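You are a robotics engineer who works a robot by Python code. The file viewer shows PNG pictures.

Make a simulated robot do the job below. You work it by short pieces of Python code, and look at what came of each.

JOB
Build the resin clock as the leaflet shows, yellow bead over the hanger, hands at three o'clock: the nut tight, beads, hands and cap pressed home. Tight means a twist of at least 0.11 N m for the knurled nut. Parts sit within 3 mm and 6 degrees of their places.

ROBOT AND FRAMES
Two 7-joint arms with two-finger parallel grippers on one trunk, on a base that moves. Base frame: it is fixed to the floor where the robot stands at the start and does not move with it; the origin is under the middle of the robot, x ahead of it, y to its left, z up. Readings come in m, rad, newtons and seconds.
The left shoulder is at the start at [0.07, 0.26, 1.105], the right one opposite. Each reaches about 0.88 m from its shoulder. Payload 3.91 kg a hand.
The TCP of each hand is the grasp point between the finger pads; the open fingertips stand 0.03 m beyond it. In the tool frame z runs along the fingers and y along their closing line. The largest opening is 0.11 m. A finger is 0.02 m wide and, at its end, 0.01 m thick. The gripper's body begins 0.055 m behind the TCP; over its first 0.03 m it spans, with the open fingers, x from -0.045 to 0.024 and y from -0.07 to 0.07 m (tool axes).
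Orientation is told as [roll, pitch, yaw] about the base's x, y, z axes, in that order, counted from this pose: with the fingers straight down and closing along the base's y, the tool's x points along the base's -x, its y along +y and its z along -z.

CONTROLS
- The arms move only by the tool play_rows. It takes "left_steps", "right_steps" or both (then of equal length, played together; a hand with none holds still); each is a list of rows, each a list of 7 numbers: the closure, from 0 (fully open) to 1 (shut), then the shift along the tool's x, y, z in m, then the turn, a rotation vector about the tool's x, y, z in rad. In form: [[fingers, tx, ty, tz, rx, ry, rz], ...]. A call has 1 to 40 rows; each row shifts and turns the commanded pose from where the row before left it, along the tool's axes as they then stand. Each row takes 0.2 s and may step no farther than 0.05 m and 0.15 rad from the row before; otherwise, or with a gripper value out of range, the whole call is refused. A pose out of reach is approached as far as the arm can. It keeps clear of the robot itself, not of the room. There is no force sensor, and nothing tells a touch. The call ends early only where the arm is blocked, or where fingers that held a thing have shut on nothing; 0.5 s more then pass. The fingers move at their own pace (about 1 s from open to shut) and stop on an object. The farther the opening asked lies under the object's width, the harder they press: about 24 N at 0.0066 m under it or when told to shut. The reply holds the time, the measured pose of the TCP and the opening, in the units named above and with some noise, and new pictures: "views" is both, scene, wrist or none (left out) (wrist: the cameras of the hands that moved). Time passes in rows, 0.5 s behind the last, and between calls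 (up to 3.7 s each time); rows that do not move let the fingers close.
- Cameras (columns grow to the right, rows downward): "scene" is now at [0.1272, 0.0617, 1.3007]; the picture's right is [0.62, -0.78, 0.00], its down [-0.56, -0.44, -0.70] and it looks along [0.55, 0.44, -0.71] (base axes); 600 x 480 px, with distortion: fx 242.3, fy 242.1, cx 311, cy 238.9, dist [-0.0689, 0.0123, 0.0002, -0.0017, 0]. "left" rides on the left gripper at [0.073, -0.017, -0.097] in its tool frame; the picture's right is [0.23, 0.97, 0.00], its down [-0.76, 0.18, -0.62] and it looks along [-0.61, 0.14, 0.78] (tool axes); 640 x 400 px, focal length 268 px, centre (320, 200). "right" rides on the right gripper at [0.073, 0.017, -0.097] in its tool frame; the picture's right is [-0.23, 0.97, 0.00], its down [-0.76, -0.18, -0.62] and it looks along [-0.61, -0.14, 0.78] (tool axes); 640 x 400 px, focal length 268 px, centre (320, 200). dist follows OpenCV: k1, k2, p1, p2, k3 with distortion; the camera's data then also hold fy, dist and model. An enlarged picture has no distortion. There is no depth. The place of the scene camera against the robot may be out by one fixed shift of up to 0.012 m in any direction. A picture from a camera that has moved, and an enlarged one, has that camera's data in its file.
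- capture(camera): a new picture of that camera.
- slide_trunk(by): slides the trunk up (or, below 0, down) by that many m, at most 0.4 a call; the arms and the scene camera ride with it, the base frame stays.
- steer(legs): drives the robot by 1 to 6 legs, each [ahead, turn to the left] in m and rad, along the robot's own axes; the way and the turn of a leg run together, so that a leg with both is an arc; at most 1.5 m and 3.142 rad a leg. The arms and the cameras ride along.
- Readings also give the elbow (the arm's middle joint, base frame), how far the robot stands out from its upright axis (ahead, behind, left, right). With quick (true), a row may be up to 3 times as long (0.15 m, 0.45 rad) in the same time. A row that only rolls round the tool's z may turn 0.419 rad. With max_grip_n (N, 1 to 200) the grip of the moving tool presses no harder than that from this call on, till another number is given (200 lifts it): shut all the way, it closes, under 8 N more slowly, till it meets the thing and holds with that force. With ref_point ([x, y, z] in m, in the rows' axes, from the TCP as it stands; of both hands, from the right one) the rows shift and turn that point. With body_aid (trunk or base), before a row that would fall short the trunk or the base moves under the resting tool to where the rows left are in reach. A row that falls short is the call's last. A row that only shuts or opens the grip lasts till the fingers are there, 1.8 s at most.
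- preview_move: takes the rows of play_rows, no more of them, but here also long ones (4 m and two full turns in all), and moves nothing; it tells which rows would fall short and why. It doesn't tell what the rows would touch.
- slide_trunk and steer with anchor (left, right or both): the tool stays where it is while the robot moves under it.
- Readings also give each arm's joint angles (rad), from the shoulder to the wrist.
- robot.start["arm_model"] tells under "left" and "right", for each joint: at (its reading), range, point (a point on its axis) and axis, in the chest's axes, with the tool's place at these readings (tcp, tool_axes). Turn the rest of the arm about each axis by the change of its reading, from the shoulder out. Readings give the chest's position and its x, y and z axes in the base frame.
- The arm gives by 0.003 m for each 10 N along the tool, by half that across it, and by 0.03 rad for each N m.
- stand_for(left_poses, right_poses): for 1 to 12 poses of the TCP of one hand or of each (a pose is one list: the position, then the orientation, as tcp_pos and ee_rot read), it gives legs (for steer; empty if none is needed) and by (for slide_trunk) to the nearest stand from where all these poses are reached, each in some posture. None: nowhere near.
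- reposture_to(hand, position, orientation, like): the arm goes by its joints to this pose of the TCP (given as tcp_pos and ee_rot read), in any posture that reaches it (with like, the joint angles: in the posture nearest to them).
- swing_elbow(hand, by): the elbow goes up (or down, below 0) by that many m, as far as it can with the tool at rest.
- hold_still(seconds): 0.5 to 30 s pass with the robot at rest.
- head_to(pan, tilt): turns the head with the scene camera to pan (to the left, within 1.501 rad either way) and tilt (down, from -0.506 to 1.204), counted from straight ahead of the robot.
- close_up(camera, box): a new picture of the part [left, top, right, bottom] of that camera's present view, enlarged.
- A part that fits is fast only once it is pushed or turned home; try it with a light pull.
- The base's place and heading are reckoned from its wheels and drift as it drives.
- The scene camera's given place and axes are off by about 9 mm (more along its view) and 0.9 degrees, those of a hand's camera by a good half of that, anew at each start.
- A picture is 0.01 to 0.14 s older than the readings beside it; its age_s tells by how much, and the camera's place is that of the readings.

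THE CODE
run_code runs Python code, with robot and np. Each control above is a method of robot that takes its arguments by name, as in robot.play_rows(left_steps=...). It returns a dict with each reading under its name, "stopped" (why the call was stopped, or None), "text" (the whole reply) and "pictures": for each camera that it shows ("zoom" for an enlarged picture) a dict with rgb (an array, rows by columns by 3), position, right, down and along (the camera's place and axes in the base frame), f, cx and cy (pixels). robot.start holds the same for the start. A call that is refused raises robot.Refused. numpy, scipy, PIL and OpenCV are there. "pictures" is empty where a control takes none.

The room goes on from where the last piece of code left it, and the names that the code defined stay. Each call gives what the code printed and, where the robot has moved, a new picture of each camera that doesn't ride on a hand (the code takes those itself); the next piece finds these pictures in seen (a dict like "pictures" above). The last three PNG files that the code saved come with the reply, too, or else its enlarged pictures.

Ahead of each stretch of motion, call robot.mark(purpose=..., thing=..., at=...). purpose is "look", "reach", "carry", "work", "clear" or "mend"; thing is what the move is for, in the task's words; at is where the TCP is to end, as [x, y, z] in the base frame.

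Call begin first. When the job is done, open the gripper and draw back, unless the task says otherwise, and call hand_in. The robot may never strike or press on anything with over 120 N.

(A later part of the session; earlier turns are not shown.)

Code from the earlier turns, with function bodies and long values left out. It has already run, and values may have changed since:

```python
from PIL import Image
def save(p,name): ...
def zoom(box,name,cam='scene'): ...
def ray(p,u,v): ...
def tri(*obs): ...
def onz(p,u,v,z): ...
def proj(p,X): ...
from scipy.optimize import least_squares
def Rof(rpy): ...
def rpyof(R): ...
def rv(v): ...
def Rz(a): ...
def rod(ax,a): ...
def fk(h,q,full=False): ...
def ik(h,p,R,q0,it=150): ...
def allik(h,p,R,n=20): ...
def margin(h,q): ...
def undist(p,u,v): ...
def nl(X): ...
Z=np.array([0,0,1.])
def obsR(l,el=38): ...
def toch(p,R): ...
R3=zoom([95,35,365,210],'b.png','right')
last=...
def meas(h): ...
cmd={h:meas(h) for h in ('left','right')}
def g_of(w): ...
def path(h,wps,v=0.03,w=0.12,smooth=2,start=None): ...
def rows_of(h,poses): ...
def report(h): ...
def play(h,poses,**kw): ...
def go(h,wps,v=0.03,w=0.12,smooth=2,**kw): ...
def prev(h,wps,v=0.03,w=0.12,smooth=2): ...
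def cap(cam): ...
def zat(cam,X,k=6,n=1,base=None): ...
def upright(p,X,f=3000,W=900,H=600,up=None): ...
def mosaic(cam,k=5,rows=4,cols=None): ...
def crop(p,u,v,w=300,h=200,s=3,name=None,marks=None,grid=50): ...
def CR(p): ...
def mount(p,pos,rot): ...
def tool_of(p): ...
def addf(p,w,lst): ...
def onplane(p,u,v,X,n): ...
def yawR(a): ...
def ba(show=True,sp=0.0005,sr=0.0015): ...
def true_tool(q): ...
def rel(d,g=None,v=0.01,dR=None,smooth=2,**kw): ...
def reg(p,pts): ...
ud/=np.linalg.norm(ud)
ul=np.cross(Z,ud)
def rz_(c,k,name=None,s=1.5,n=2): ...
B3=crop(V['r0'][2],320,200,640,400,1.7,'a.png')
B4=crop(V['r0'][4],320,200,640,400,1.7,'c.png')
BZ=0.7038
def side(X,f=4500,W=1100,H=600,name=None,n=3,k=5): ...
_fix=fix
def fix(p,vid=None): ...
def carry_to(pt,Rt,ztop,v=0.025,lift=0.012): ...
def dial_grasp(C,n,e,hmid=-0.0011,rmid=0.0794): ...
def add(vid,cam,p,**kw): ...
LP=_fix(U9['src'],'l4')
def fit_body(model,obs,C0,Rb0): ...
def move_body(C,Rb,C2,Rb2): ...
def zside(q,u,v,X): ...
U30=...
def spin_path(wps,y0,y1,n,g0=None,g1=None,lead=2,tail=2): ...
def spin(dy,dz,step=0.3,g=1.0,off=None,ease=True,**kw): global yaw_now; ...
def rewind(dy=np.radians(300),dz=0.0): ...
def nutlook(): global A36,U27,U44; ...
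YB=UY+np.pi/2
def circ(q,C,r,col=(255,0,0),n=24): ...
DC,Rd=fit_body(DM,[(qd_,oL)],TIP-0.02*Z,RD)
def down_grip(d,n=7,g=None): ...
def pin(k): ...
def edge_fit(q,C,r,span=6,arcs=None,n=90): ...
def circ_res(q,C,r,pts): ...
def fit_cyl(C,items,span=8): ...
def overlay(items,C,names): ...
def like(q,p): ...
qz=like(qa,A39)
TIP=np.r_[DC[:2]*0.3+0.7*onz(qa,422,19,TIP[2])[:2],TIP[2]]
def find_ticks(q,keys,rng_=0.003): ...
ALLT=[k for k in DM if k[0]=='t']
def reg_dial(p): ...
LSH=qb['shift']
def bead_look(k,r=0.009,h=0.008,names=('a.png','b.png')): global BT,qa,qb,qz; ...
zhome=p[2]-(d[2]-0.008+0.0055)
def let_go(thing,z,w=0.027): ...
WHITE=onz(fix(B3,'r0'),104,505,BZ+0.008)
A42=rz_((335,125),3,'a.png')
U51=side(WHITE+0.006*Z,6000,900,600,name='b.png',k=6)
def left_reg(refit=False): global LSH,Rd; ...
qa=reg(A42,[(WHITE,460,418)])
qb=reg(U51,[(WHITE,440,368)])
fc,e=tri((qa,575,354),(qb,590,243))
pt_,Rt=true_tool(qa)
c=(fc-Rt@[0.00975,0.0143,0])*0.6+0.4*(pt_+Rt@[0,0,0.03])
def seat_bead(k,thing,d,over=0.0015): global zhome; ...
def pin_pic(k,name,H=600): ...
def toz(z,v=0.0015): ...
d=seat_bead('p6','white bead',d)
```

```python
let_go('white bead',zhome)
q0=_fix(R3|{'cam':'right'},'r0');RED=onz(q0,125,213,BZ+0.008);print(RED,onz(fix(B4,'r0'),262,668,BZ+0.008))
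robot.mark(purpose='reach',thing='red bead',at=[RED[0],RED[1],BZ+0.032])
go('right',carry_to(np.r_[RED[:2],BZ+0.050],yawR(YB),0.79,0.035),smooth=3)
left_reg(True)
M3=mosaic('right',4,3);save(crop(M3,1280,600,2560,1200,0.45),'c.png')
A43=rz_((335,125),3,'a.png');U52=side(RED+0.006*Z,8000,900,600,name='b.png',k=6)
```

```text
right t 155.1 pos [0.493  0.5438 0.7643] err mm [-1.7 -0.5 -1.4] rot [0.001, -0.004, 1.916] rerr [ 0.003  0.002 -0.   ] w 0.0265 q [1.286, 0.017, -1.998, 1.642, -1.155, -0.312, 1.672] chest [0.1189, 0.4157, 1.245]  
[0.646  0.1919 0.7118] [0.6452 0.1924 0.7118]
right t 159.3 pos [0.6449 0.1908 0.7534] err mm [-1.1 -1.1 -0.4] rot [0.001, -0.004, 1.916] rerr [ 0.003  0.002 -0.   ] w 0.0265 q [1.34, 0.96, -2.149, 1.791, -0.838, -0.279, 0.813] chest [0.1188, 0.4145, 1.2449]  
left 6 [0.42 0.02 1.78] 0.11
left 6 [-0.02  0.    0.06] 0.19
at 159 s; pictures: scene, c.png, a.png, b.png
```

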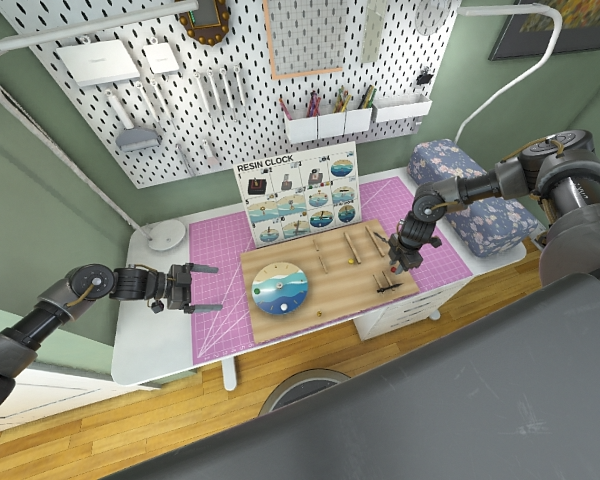

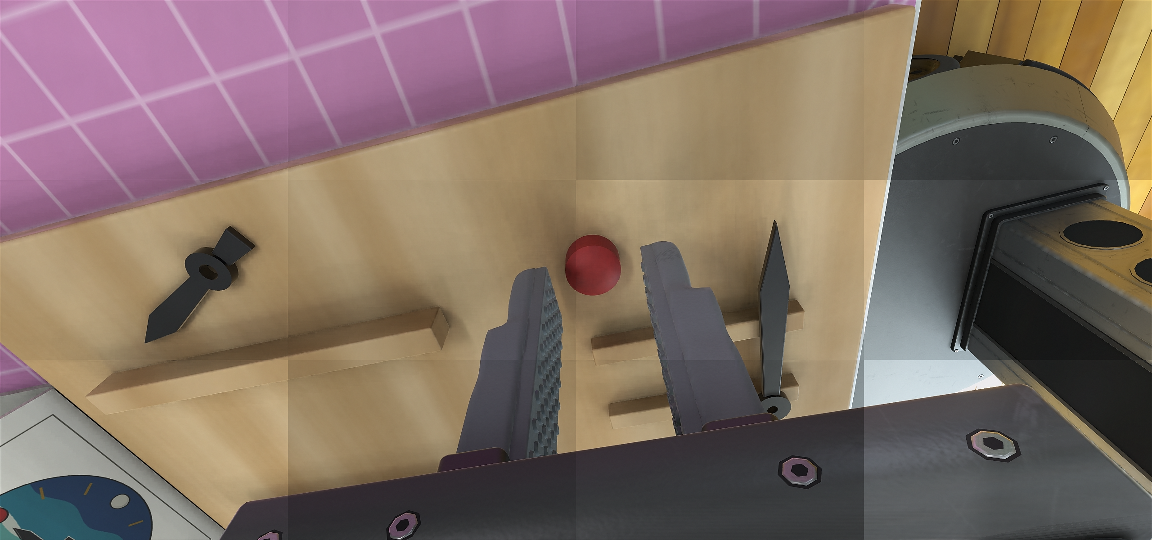

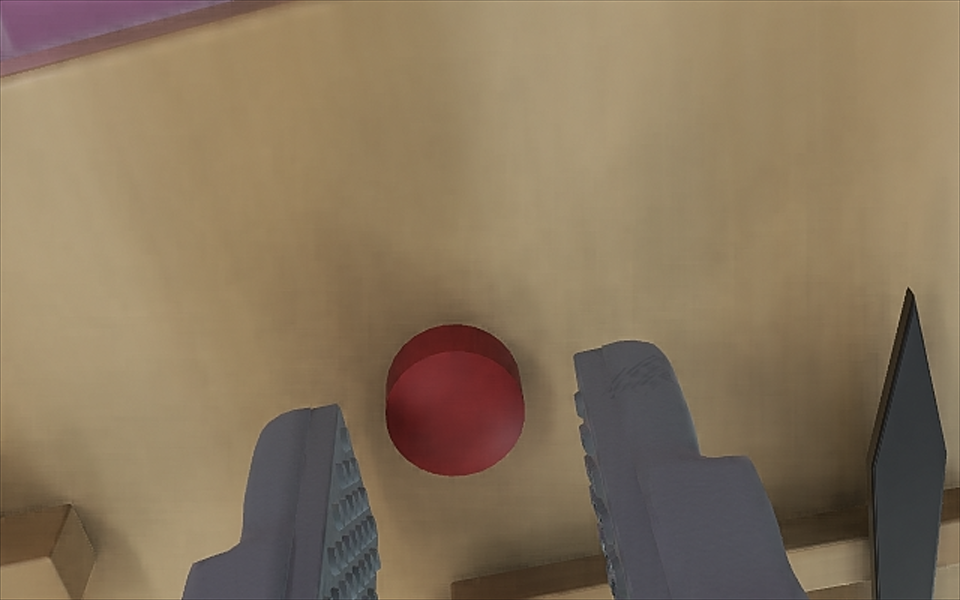

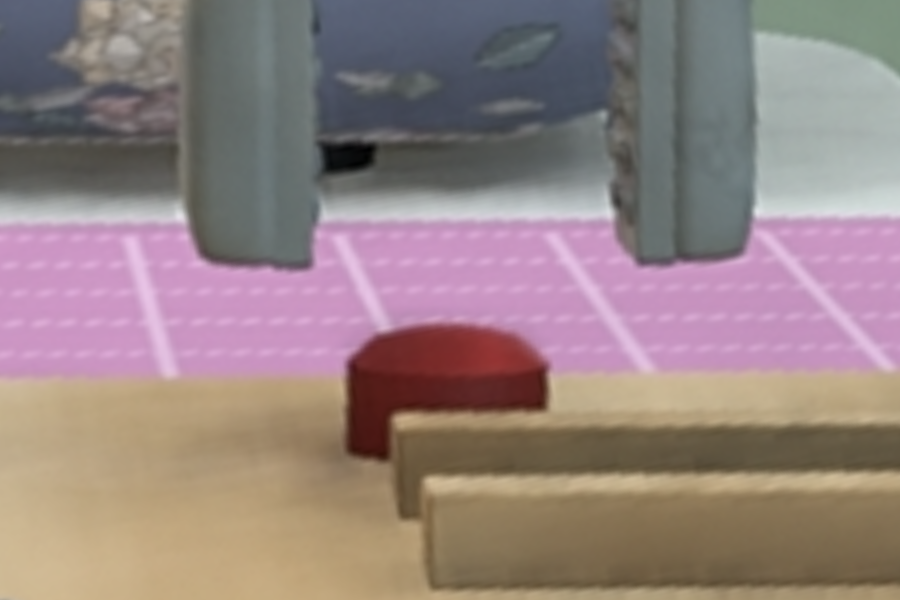

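```python
def tips_centre(qa,qb,w,obs):
    pt_,Rt=true_tool(qa);dz=np.mean([(zside(qb,u,v,pt_+Rt@[sx*0.00975,sy*(w/2+0.0008),0.03])-(pt_+Rt@[sx*0.00975,sy*(w/2+0.0008),0.03]))[2] for sx,sy,u,v in obs])
    c=pt_+Rt@[0,0,0.03];e=c-qa['position'];print('dz',dz*1e3);return c+e/e[2]*dz*0.7
qa=reg(A43,[(RED,455,413)]);qb=reg(U52,[(RED,448,365)]);q3=like(qa,M3)
c=tips_centre(qa,qb,0.0265,[(-1,1,637,264),(-1,-1,313,268)]);print(c,(c-RED)*1e3)
down_grip(np.r_[RED[:2]-c[:2],BZ+0.002-c[2]])
M4=mosaic('right',4,3,[0,2])
if last['right_width']>0.015 and not last['stopped']:
    robot.mark(purpose='carry',thing='red bead',at=(pin('p3')+0.026*Z).tolist())
    go('right',carry_to(pin('p3')+Z*0.0375+0.001*ud,yawR(YB),0.782,0.03),smooth=3,max_grip_n=200)
    left_reg();
    A44=rz_((330,130),1.3,'c.png',1.7)
    d=bead_look('p3')
```

```text
dz -0.07635810468287207
[0.6445 0.1914 0.7218] [-1.521  -0.5122 10.0056]
right t 161.6 pos [0.6458 0.1929 0.7361] err mm [-1.7  0.5 -1.7] rot [0.003, -0.003, 1.917] rerr [0.002 0.004 0.001] w 0.0176 q [1.302, 0.939, -2.145, 1.742, -0.805, -0.276, 0.792] chest [0.1187, 0.4147, 1.2449]  
right t 165.4 pos [0.5828 0.4984 0.7738] err mm [-1.   1.2 -0.6] rot [0.004, -0.002, 1.917] rerr [0.001 0.004 0.001] w 0.0168 q [1.332, 0.215, -1.977, 1.595, -1.115, -0.241, 1.424] chest [0.1188, 0.4147, 1.2448]  
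left 6 [0.04 0.11 0.  ] 0.16
left 6 [-0.01 -0.01  0.  ] 0.15
ticks [('t1', 0.92, 0.3), ('t2', 0.73, 0.4), ('t4', 0.88, 0.3), ('t5', 0.93, 0.2)] [ 0.0007 -0.0001 -0.0005]
cyl [13, 9, 27] med 0.033
bead-pin ud 0.17 ul -1.87  above dial 9.49 in tool [ 0.4219  0.1221 23.4308] tool z - cmd z -2.07
at 165 s; pictures: scene, c.png, a.png, b.png
```

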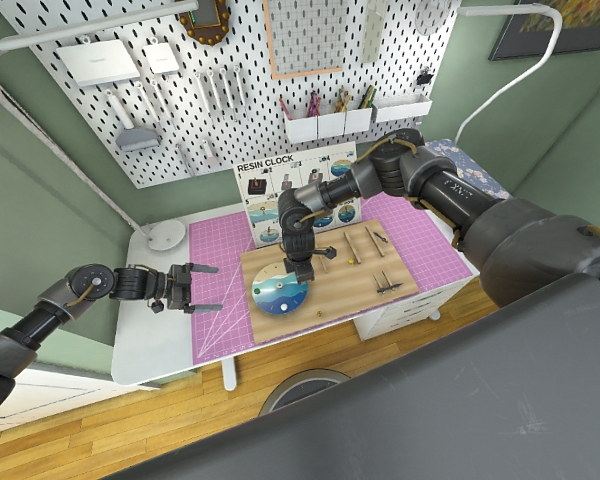

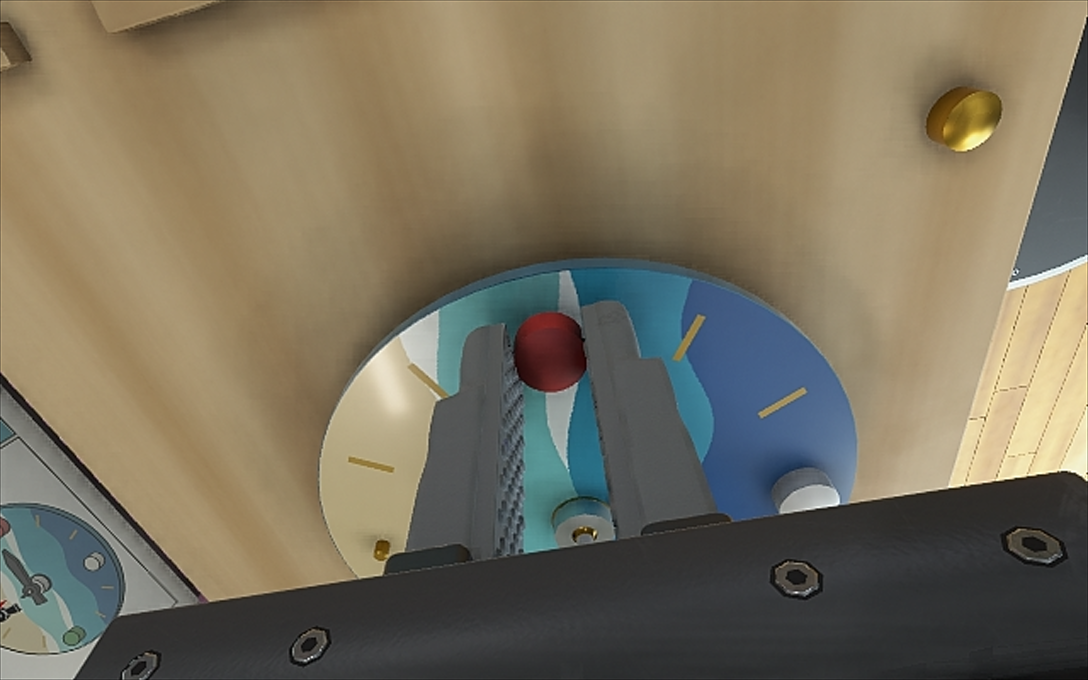

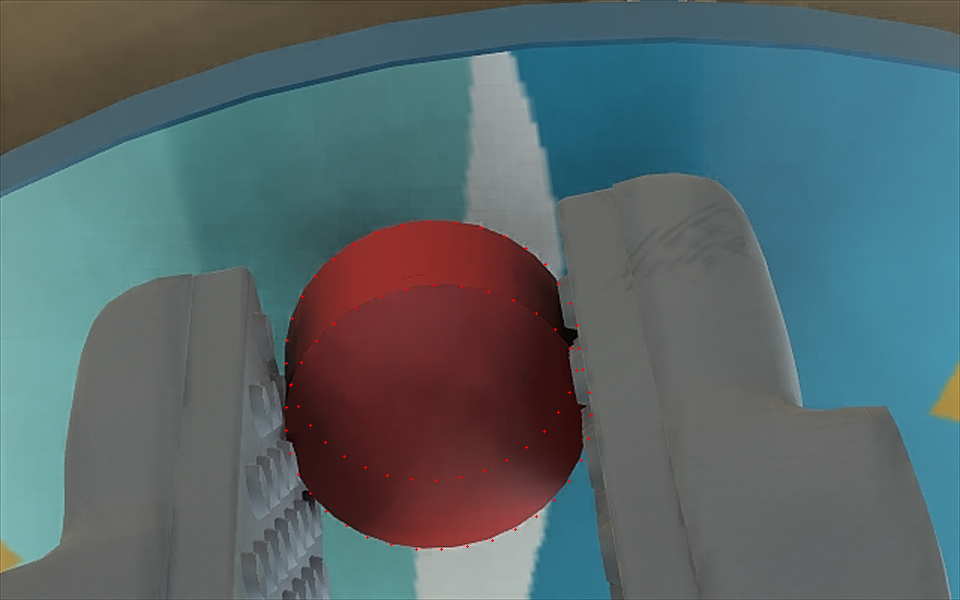

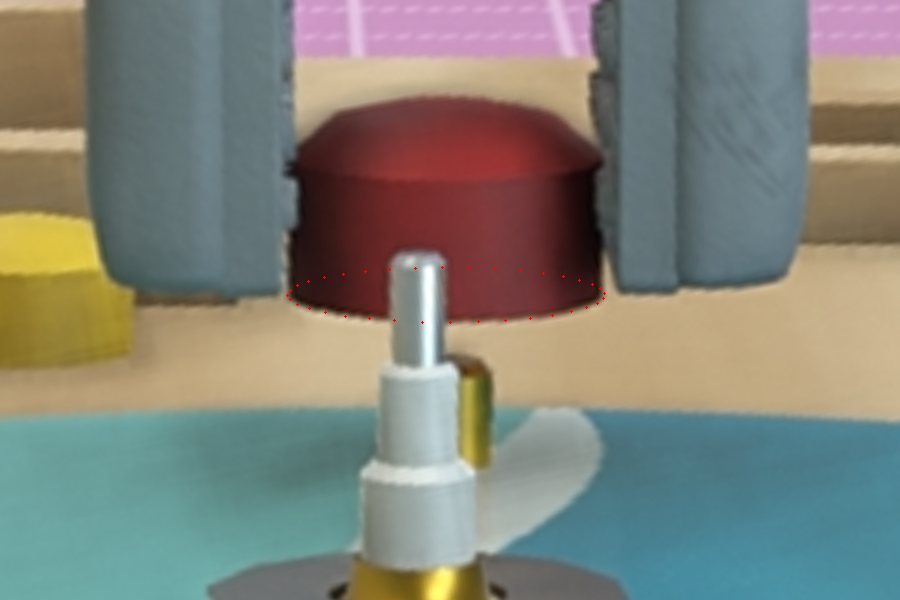

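```python
d=bead_look('p3')
d=seat_bead('p3','red bead',d)
if d[2]-0.0025<0.0015 and np.linalg.norm(d[:2])<0.0007:
    pin_pic('p3','a.png');toz(zhome-0.0058);pin_pic('p3','b.png');toz(zhome+0.002,0.003);pin_pic('p3','c.png')
```

```text
ticks [('t1', 0.92, 0.3), ('t2', 0.73, 0.4), ('t4', 0.88, 0.3), ('t5', 0.93, 0.2)] [ 0.0007 -0.0001 -0.0005]
cyl [43, 24, 27] med 0.033
bead-pin ud 0.24 ul -1.97  above dial 9.47 in tool [ 0.5174  0.0461 23.4502] tool z - cmd z -2.07
right t 166.7 pos [0.5826 0.498  0.769 ] err mm [-0.5 -0.6 -1.7] rot [0.004, -0.002, 1.917] rerr [0.001 0.004 0.001] w 0.0168 q [1.325, 0.208, -1.979, 1.583, -1.11, -0.243, 1.419] chest [0.1188, 0.4149, 1.2448]  
ticks [('t1', 0.92, 0.4), ('t2', 0.73, 0.2), ('t4', 0.91, 0.2), ('t5', 0.92, 0.3)] [ 0.0005 -0.0008  0.0002]
cyl [44, 24, 26] med 0.037
bead-pin ud 0.09 ul 0.13  above dial 5.68 in tool [ 0.5306  0.0457 23.443 ] tool z - cmd z -2.2
right t 168.2 pos [0.5809 0.4984 0.7628] err mm [-2.2 -0.1 -0.7] rot [0.003, -0.002, 1.917] rerr [0.001 0.004 0.001] w 0.0168 q [1.314, 0.204, -1.983, 1.567, -1.103, -0.248, 1.408] chest [0.1185, 0.4145, 1.2449]  
ticks [('t1', 0.93, 3.4), ('t2', 0.65, 6.7), ('t4', 0.9, 2.7), ('t5', 0.92, 2.3)] [ 0.0003  0.0011 -0.0002]
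cyl [44, 24, 17] med 0.026
bead-pin ud -0.35 ul 1.25  above dial -0.57 in tool [ 0.3819  0.0123 23.7066] tool z - cmd z -1.01
at 168 s; pictures: scene, a.png, b.png
```

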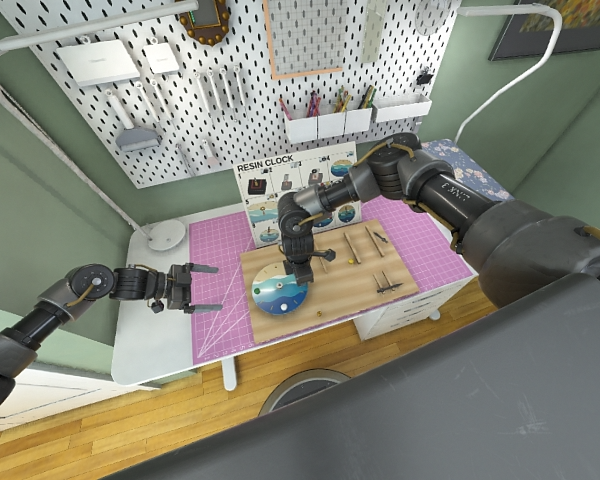

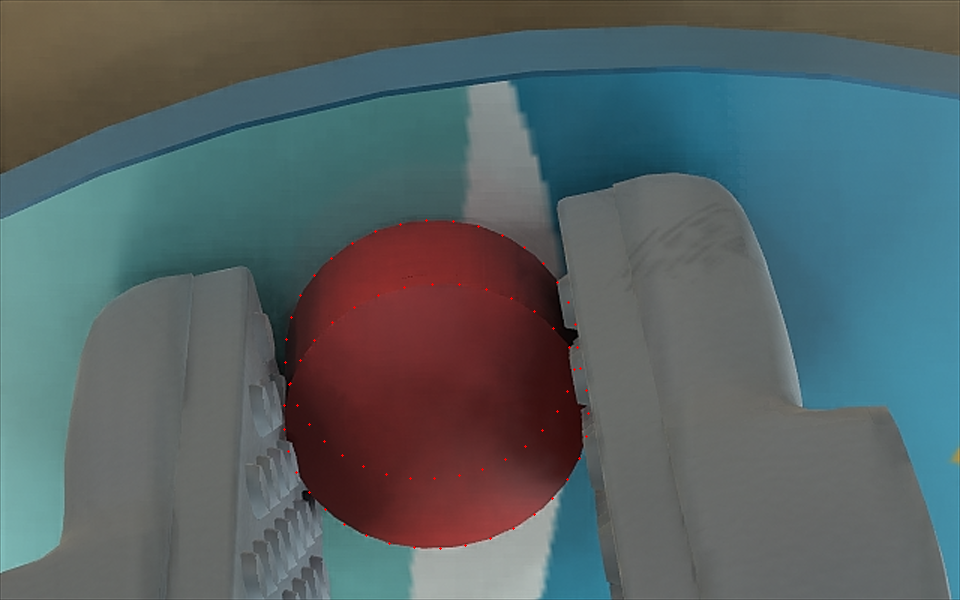

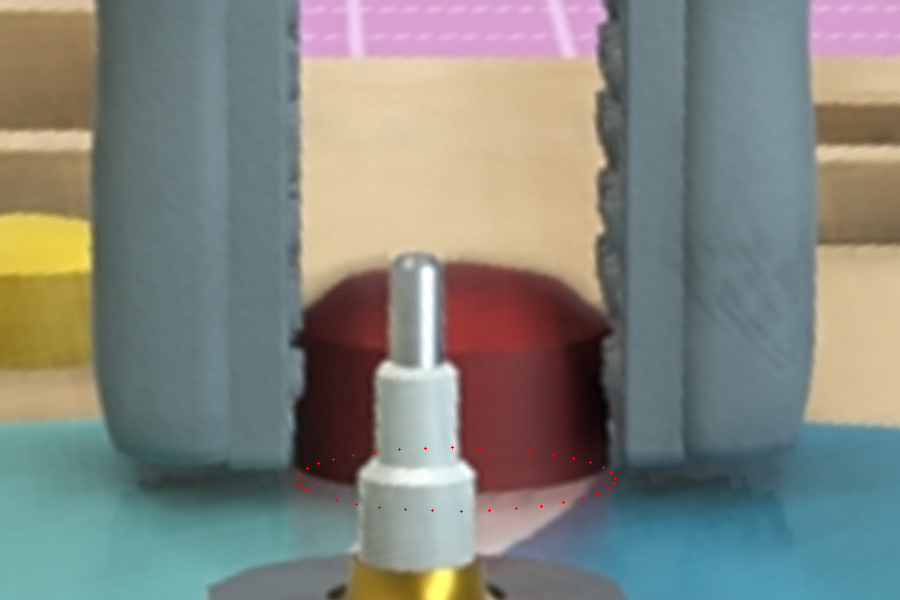

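```python
pin_pic('p3','a.png');toz(zhome-0.006);pin_pic('p3','b.png');Aa=rz_((338,150),6);toz(zhome+0.002,0.003);Ab=rz_((338,150),6);u=pin_pic('p3',None)
Image.fromarray(np.vstack([u['rgb'],np.hstack([Aa['rgb'][:330,230:680],Ab['rgb'][:330,230:680]])])).save('c.png')
```

```text
right t 169.0 pos [0.5828 0.498  0.7628] err mm [-0.3 -0.5  3.8] rot [0.002, -0.001, 1.918] rerr [0.    0.002 0.002] w 0.0168 q [1.311, 0.204, -1.983, 1.56, -1.103, -0.246, 1.401] chest [0.1175, 0.4149, 1.2457]  
right t 169.9 pos [0.5823 0.5    0.7655] err mm [-0.8  1.5 -1.5] rot [0.001, 0.001, 1.917] rerr [-0.001  0.001  0.001] w 0.0168 q [1.316, 0.206, -1.979, 1.576, -1.11, -0.25, 1.414] chest [0.1183, 0.4158, 1.246]
at 170 s; pictures: scene, a.png, b.png, c.png
```

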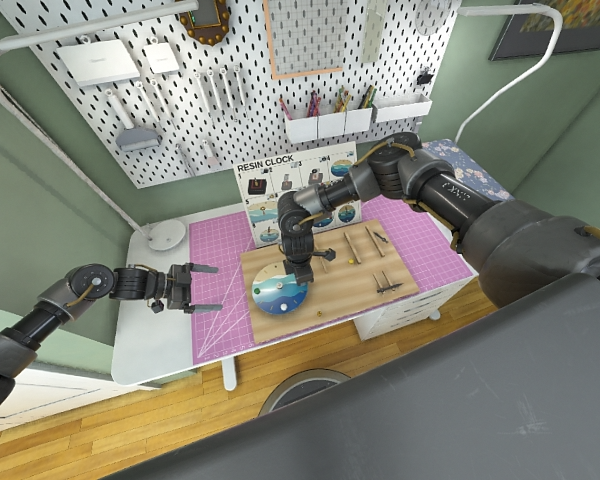

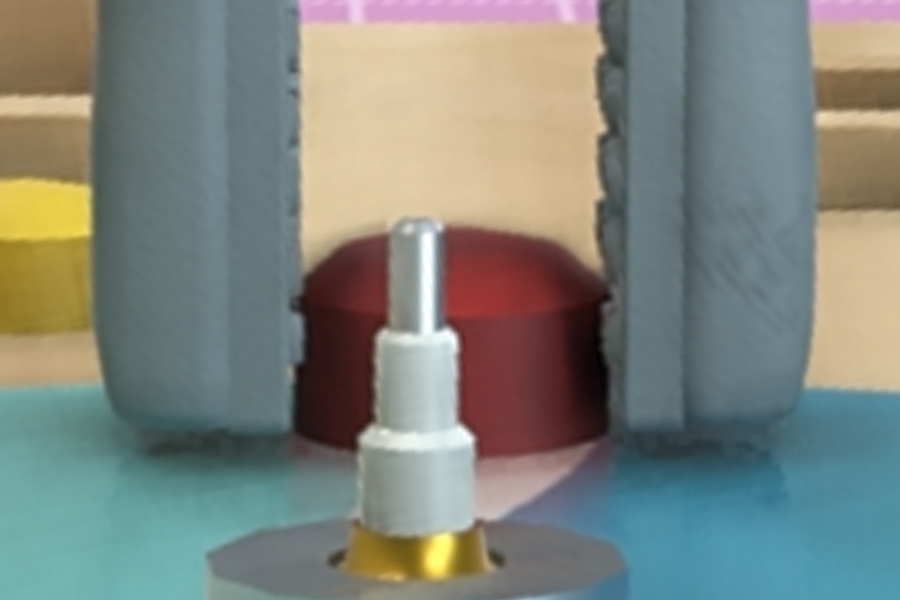

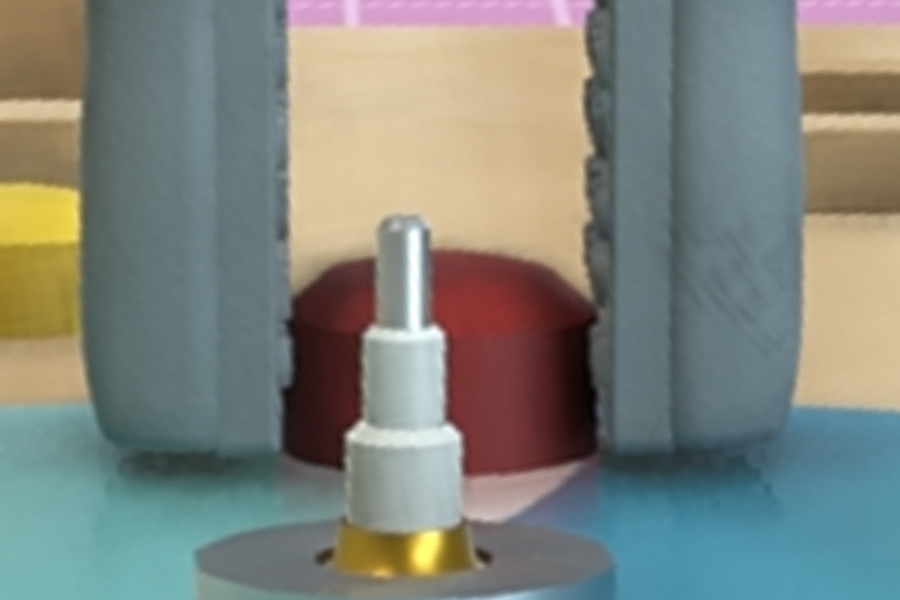

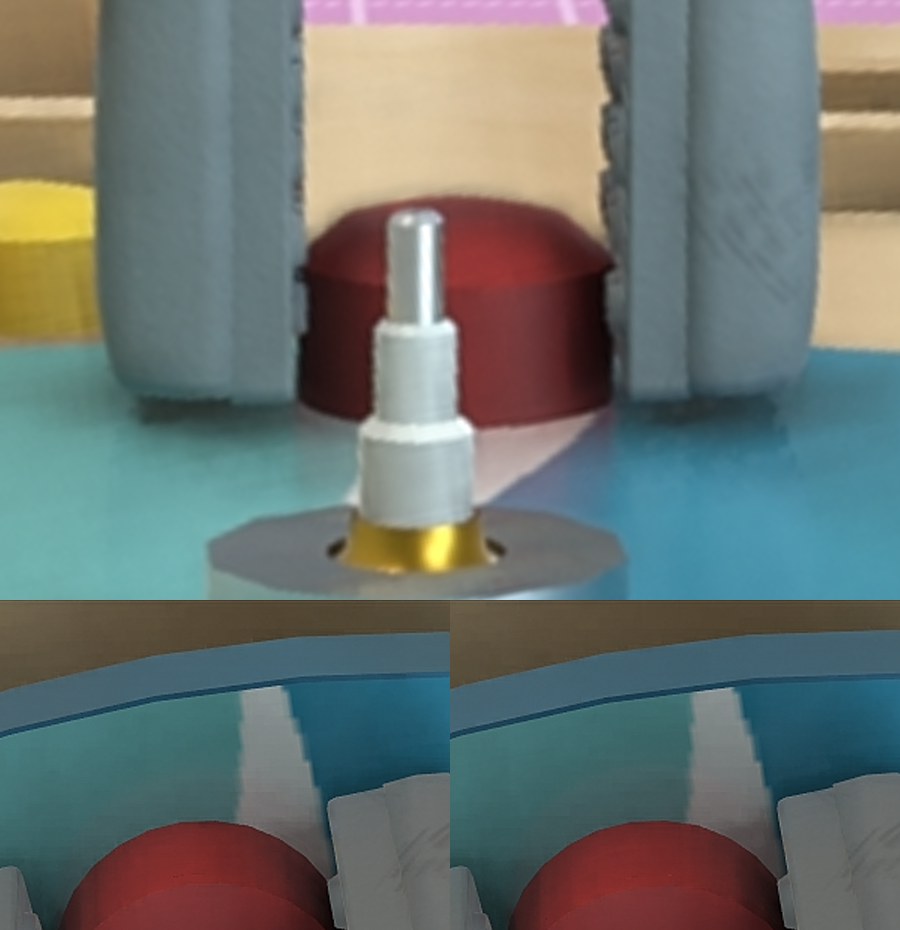

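```python
toz(zhome+0.0003,0.003)
def bead_gaps(keys,name='a.png'):
    U=side(TIP-0.025*Z,1900,1200,450,k=3.4,n=4);t=find_ticks(U,ALLT)
    def res(x):
        out=[]
        for X,u,v,k,m in t:
            o,d_=ray(U,u,v);w=DC+rv(x[2:5])@(X-DC)-o+x[0]*ud+x[1]*Z;out.append(w-(w@d_)*d_)
        return np.ravel(out)*1e3
    s=least_squares(res,np.zeros(5),loss='soft_l1',f_scale=0.1);x=s.x;print([a[3] for a in t],(x*1e3).round(2),np.abs(s.fun).max().round(2))
    ims=[]
    for k in keys:
        X=DC+rv(x[2:5])@(pin(k)-0.0055*Z-DC)+x[0]*ud+x[1]*Z
        q=side(X+0.005*Z,4500*np.linalg.norm(LP['position']-X)/0.255,420,330,k=6);circ(q,X,0.009,n=36);circ(q,X+0.008*Z,0.009,(255,255,0),n=36);ims.append(q['rgb'])
    if len(ims)==4: im=np.vstack([np.hstack(ims[:2]),np.hstack(ims[2:])])
    else: im=np.hstack(ims)
    Image.fromarray(im).save(name)
left_reg(True);bead_gaps(['p9','p6','p3'])
```

```text
right t 170.5 pos [0.5822 0.499  0.7646] err mm [-0.9  0.5 -0.7] rot [0.001, -0.003, 1.917] rerr [0.002 0.002 0.001] w 0.0168 q [1.314, 0.208, -1.979, 1.571, -1.107, -0.248, 1.408] chest [0.1181, 0.4156, 1.2461]  
left 5 [-0.2  0.3 -4.6] 0.85
left 5 [-0.01 -0.    0.49] 0.82
['t1', 't7', 't8', 't10', 't11'] [ -0.03   0.44 -10.6   -3.63   0.48] 0.15
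at 171 s; pictures: scene, a.png
```

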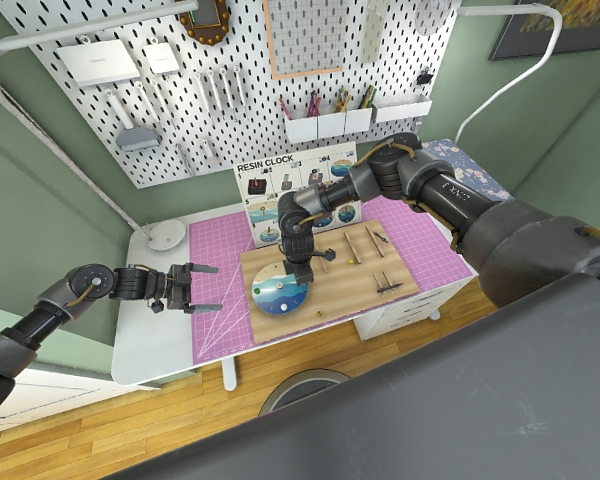

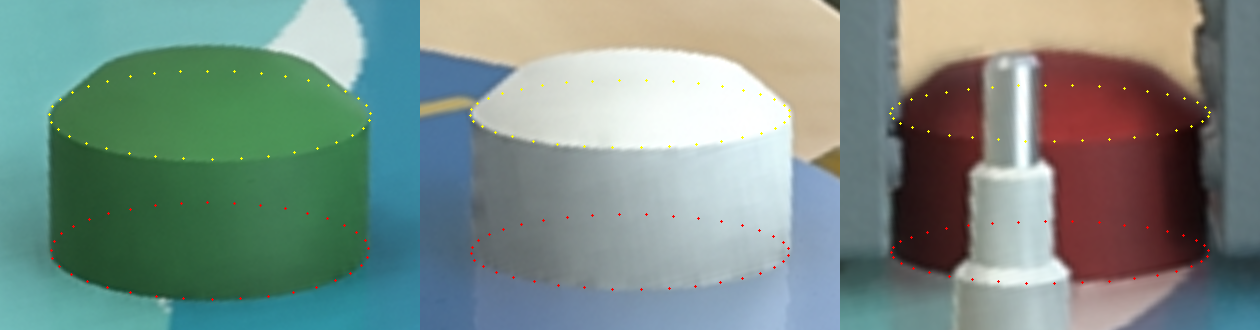

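```python
S7=zoom([300,228,400,308],'a.png');S7=crop(S7,300,240,600,480,1.8,'a.png')
y=onz(U30,171,237,BZ+0.008);print(y,np.linalg.norm(y-U30['position'])*157/5000)
print(onz(U30,325,270,BZ))
H1=crop(q3,460,620,500,400,2,'b.png');H2=crop(q3,1700,720,400,560,1.6,'c.png')
```

```text
[0.674  0.3346 0.7118] 0.018231999003420513
[0.6651 0.3071 0.7038]
at 171 s; pictures: a.png, b.png, c.png
```

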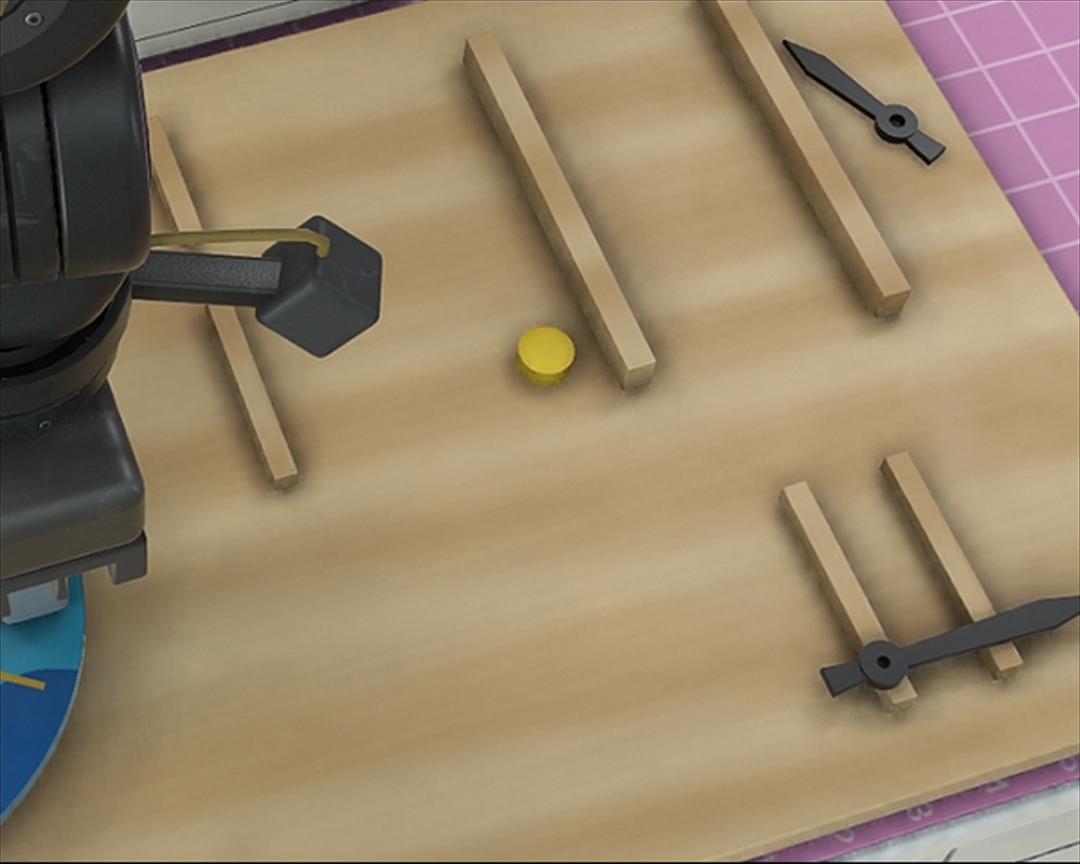

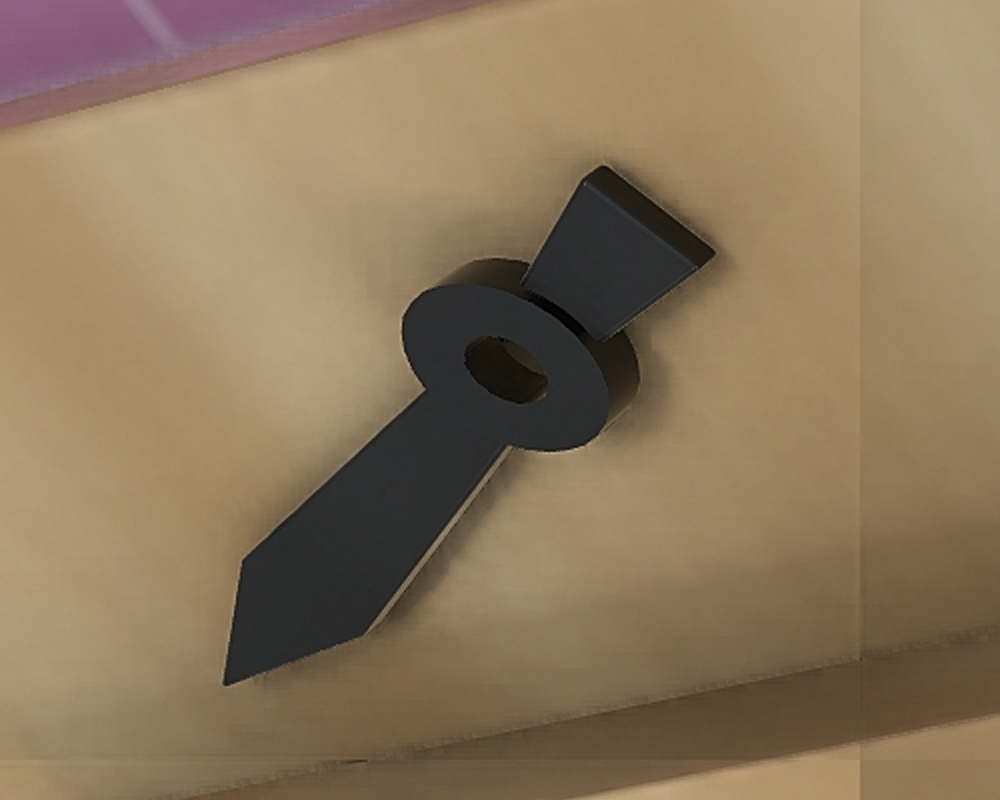

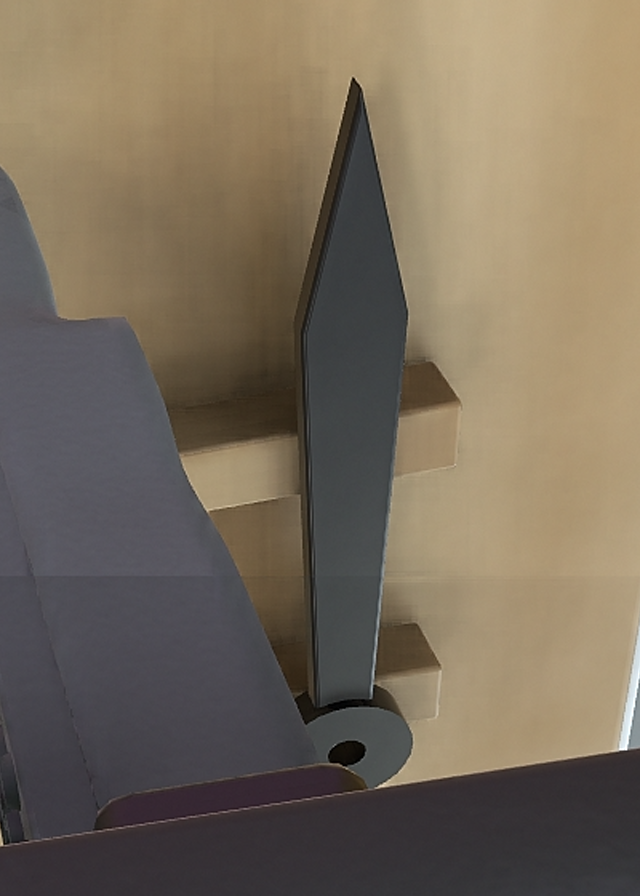

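```python
HH=onz(H1,506,369,BZ+0.004);MH=onz(fix(B4,'r0'),408,375,BZ+0.012);print(HH,MH,tri((fix(B4,'r0'),408,375),(H2,346,752)))
o1=HH-onz(S7,897,120,HH[2]);o2=MH-onz(S7,884,661,MH[2]);print(o1,o2)
YEL=onz(S7,546,351,BZ+0.008)+(o1+o2)/2;print(YEL,y)
YEL=YEL+((y-YEL)@ud)*ud
print('rail gap',(YEL-onz(S7,626,371,BZ+0.014)-(o1+o2)/2)@ul)
p,R=cmd['right'];robot.mark(purpose='clear',thing='red bead',at=(p+0.03*Z).tolist())
play('right',[(p,R,g_of(0.027))])
robot.mark(purpose='reach',thing='yellow bead',at=[YEL[0],YEL[1],BZ+0.032])
go('right',carry_to(np.r_[YEL[:2]+0.001*ud[:2],BZ+0.051],yawR(YB),0.787,0.03),smooth=3)
left_reg(True);bead_gaps(['p9','p6','p3'],'c.png')
A45=rz_((335,125),3,'a.png');U53=side(YEL+0.006*Z,7000,900,600,name='b.png',k=6)
```

```text
[0.7725 0.2097 0.7078] [0.5684 0.2406 0.7158] (array([0.5683, 0.2411, 0.7165]), [0.0002, 0.0002])
[-0.0055  0.0143 -0.    ] [-0.0055  0.0131  0.    ]
[0.6724 0.335  0.7118] [0.674  0.3346 0.7118]
rail gap 0.019258766677507075
right t 171.3 pos [0.5824 0.4992 0.7644] err mm [-0.7  0.7 -0.9] rot [0.003, -0.003, 1.915] rerr [ 0.002  0.004 -0.001] w 0.0271 q [1.321, 0.202, -1.995, 1.571, -1.094, -0.241, 1.414] chest [0.1181, 0.4157, 1.2463]  
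right t 174.5 pos [0.673  0.3356 0.7532] err mm [-1.6 -0.2 -1.6] rot [0.003, -0.002, 1.918] rerr [0.001 0.004 0.002] w 0.0271 q [1.349, 0.602, -2.073, 1.6, -0.944, -0.194, 1.031] chest [0.1182, 0.4156, 1.246]  
left 6 [ 0.03 -0.37 -0.08] 0.15
left 6 [-0.02  0.    0.32] 0.18
['t1', 't4', 't7', 't8', 't10', 't11'] [ 0.01  0.02 -1.54 -0.21 -0.07] 0.11
at 175 s; pictures: scene, c.png, a.png, b.png
```

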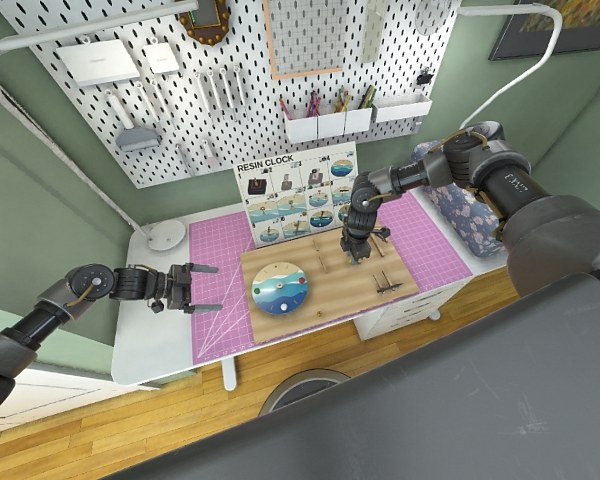

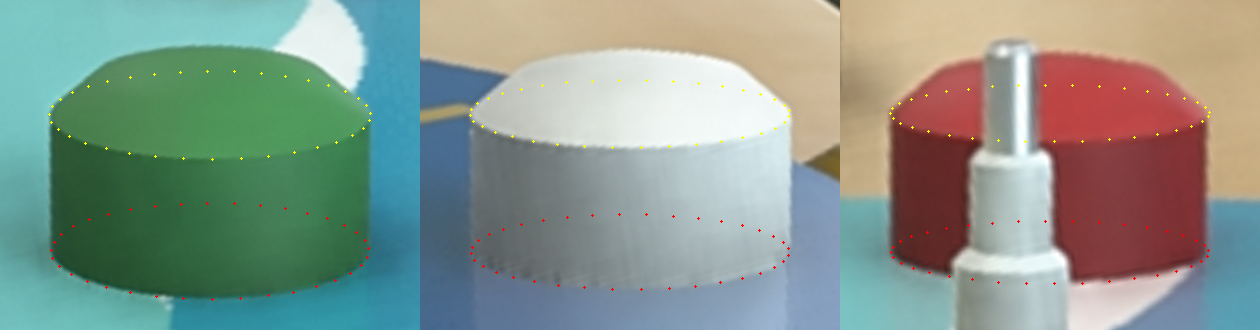

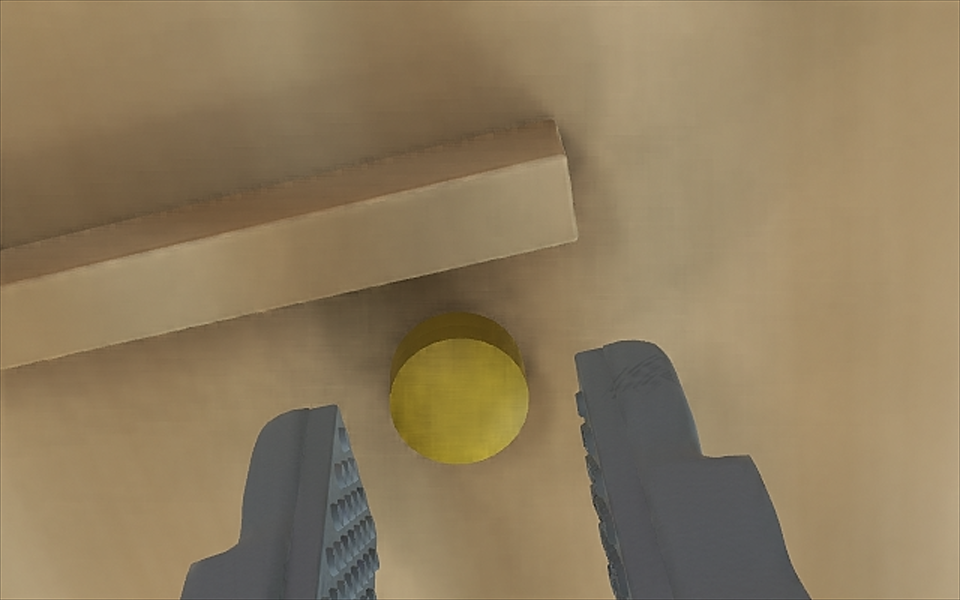

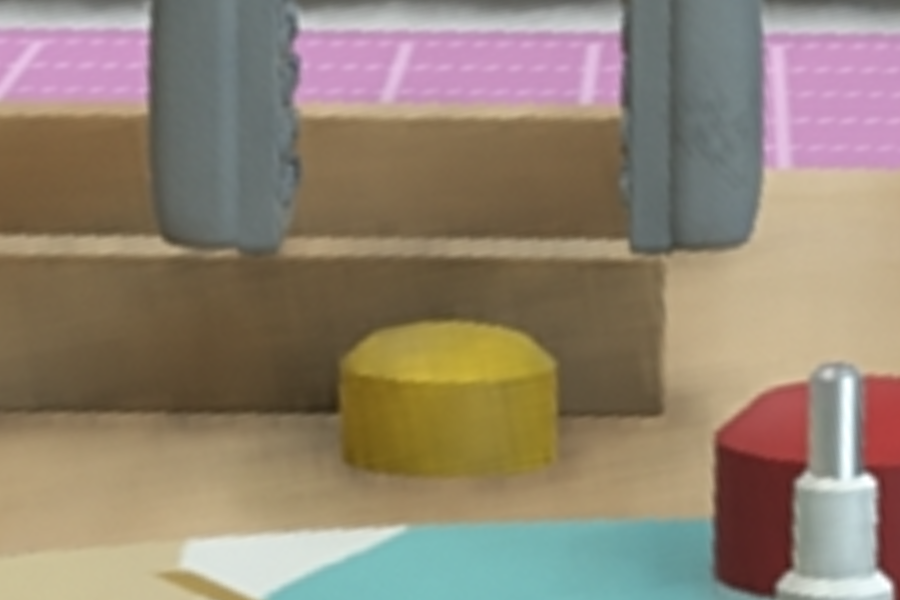

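```python
qa=reg(A45,[(YEL,459,401)]);qb=reg(U53,[(YEL,449,366)])
c=tips_centre(qa,qb,0.0271,[(-1,1,630,253),(-1,-1,277,255)]);print(c,(c-YEL)*1e3,(YEL-onz(qa,578,240,BZ+0.014))@ul)
down_grip(np.r_[YEL[:2]-c[:2],BZ+0.002-c[2]])
if last['right_width']>0.015 and not last['stopped']:
    robot.mark(purpose='carry',thing='yellow bead',at=(pin('p12')+0.026*Z).tolist())
    go('right',carry_to(pin('p12')+Z*0.0375+0.001*ud+0.0006*ul,yawR(YB),0.785,0.03),smooth=3,max_grip_n=200)
    left_reg();BT=np.array([0,0,0.0235])
    d=bead_look('p12');d=bead_look('p12')
```

```text
dz -1.464721656725121
[0.6725 0.3361 0.7231] [-1.1275  0.5949 11.337 ] 0.02000764711665486
right t 177.0 pos [0.675  0.3367 0.737 ] err mm [-0.7  1.5 -0.5] rot [0.003, -0.002, 1.918] rerr [0.001 0.004 0.002] w 0.0171 q [1.314, 0.588, -2.075, 1.55, -0.916, -0.195, 1.0] chest [0.1181, 0.4156, 1.246]  
right t 180.5 pos [0.627  0.5865 0.7728] err mm [-3.   0.2 -1.7] rot [-0.002, 0.0, 1.919] rerr [ 0.001 -0.002  0.003] w 0.0168 q [1.34, -0.023, -1.99, 1.126, -1.101, -0.038, 1.239] chest [0.1181, 0.4157, 1.2458]  
left 6 [0.14 0.11 0.  ] 0.15
left 6 [0.01 0.   0.  ] 0.19
ticks [('t1', 0.95, 1.0), ('t8', 0.89, 0.6)] [ 0.     -0.0006 -0.0007]
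cyl [40, 24, 5] med 0.032
bead-pin ud -1.83 ul -0.11  above dial 9.30 in tool [-0.026  -0.0233 23.51  ] tool z - cmd z -2.19
ticks [('t1', 0.95, 1.0), ('t8', 0.89, 0.6)] [ 0.     -0.0006 -0.0007]
cyl [42, 24, 3] med 0.03
bead-pin ud -1.83 ul -0.07  above dial 9.24 in tool [-0.0626 -0.0267 23.5781] tool z - cmd z -2.19
at 180 s; pictures: scene, a.png, b.png
```

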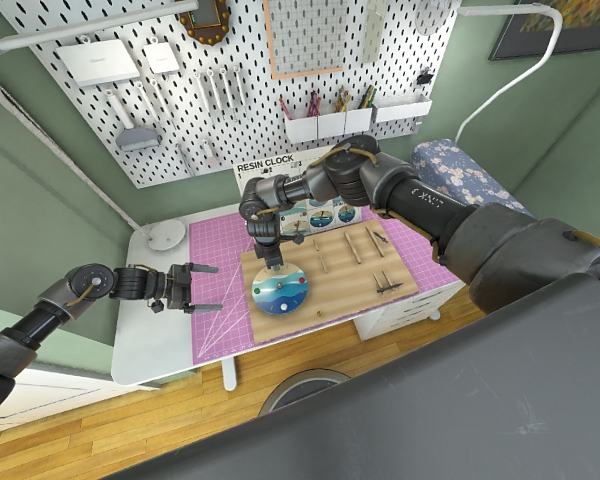

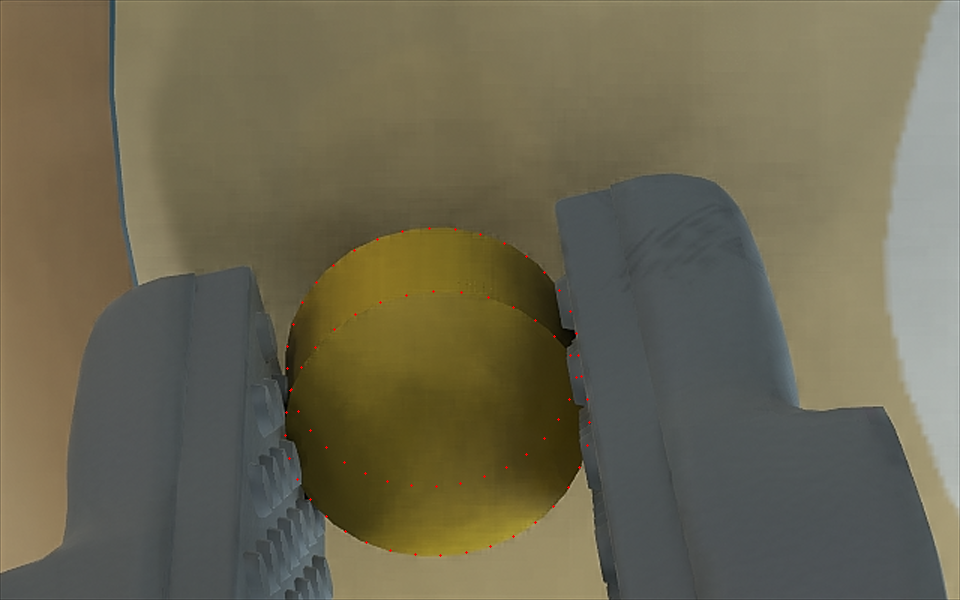

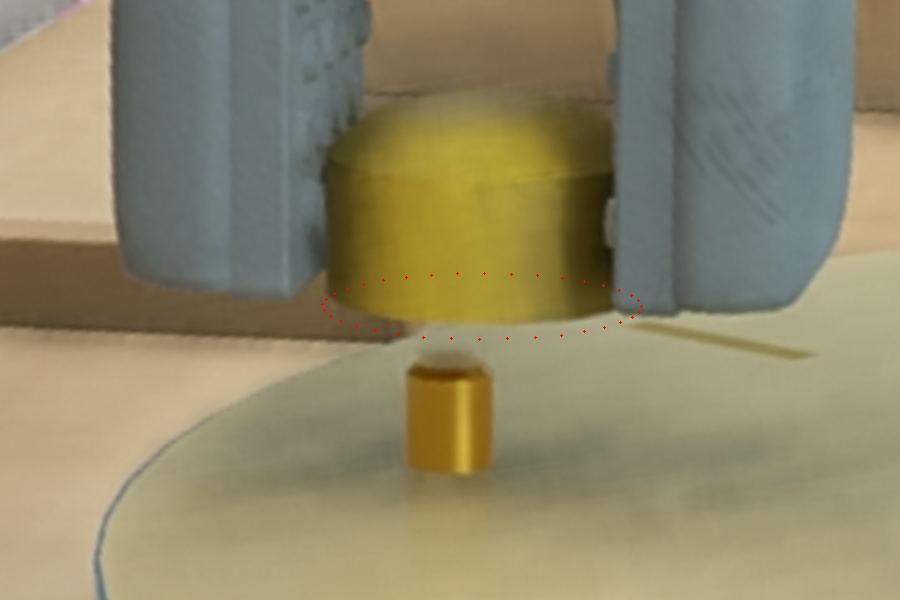

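```python
def reg_dial(p,th=0.8):
    t=[x for x in find_ticks(fix(p),ALLT) if x[4]>th];q=reg(p,[x[:3] for x in t])
    print('ticks',[(x[3],round(float(x[4]),2),round(float(np.linalg.norm(proj(q,x[0])-x[1:3])),1)) for x in t],q['shift']);return q
def bead_look(k,r=0.009,h=0.008,names=('a.png','b.png')):
    global qa,qz,qb,BT
    qa=reg_dial(mosaic('right',2,2));qz=like(qa,rz_((338,150),6,n=3));qb=side(pin(k)+0.004*Z,4500*np.linalg.norm(LP['position']-pin(k))/0.255,900,600,k=6)
    pt_,Rt=true_tool(qa);it=[(qz,0,r,[(40,140),(220,320)]),(qz,-h,r,[(220,320)]),(qb,-h,r,[(5,175)])]
    x=fit_cyl(pt_+Rt@BT,it,14);overlay(it,x,names);d=x-pin(k);BT=Rt.T@(x-pt_)
    print('bead-pin ud %.2f ul %.2f  above dial %.2f'%(d@ud*1e3,d@ul*1e3,(d[2]-h+0.0055)*1e3),'in tool',BT*1e3,'tool z - cmd z',round((pt_[2]-cmd['right'][0][2])*1e3,2));return d
BT=np.array([0.0003,0,0.023]);d=bead_look('p12');save(qa,'c.png')
```

```text
ticks [('t1', 0.94, 0.8), ('t5', 0.94, 0.2), ('t7', 0.94, 0.4)] [-0.0001 -0.0005 -0.0008]
cyl [43, 24, 33] med 0.04
bead-pin ud -1.94 ul -0.45  above dial 9.99 in tool [ 0.3984  0.041  22.7316] tool z - cmd z -2.28
at 180 s; pictures: a.png, b.png, c.png
```

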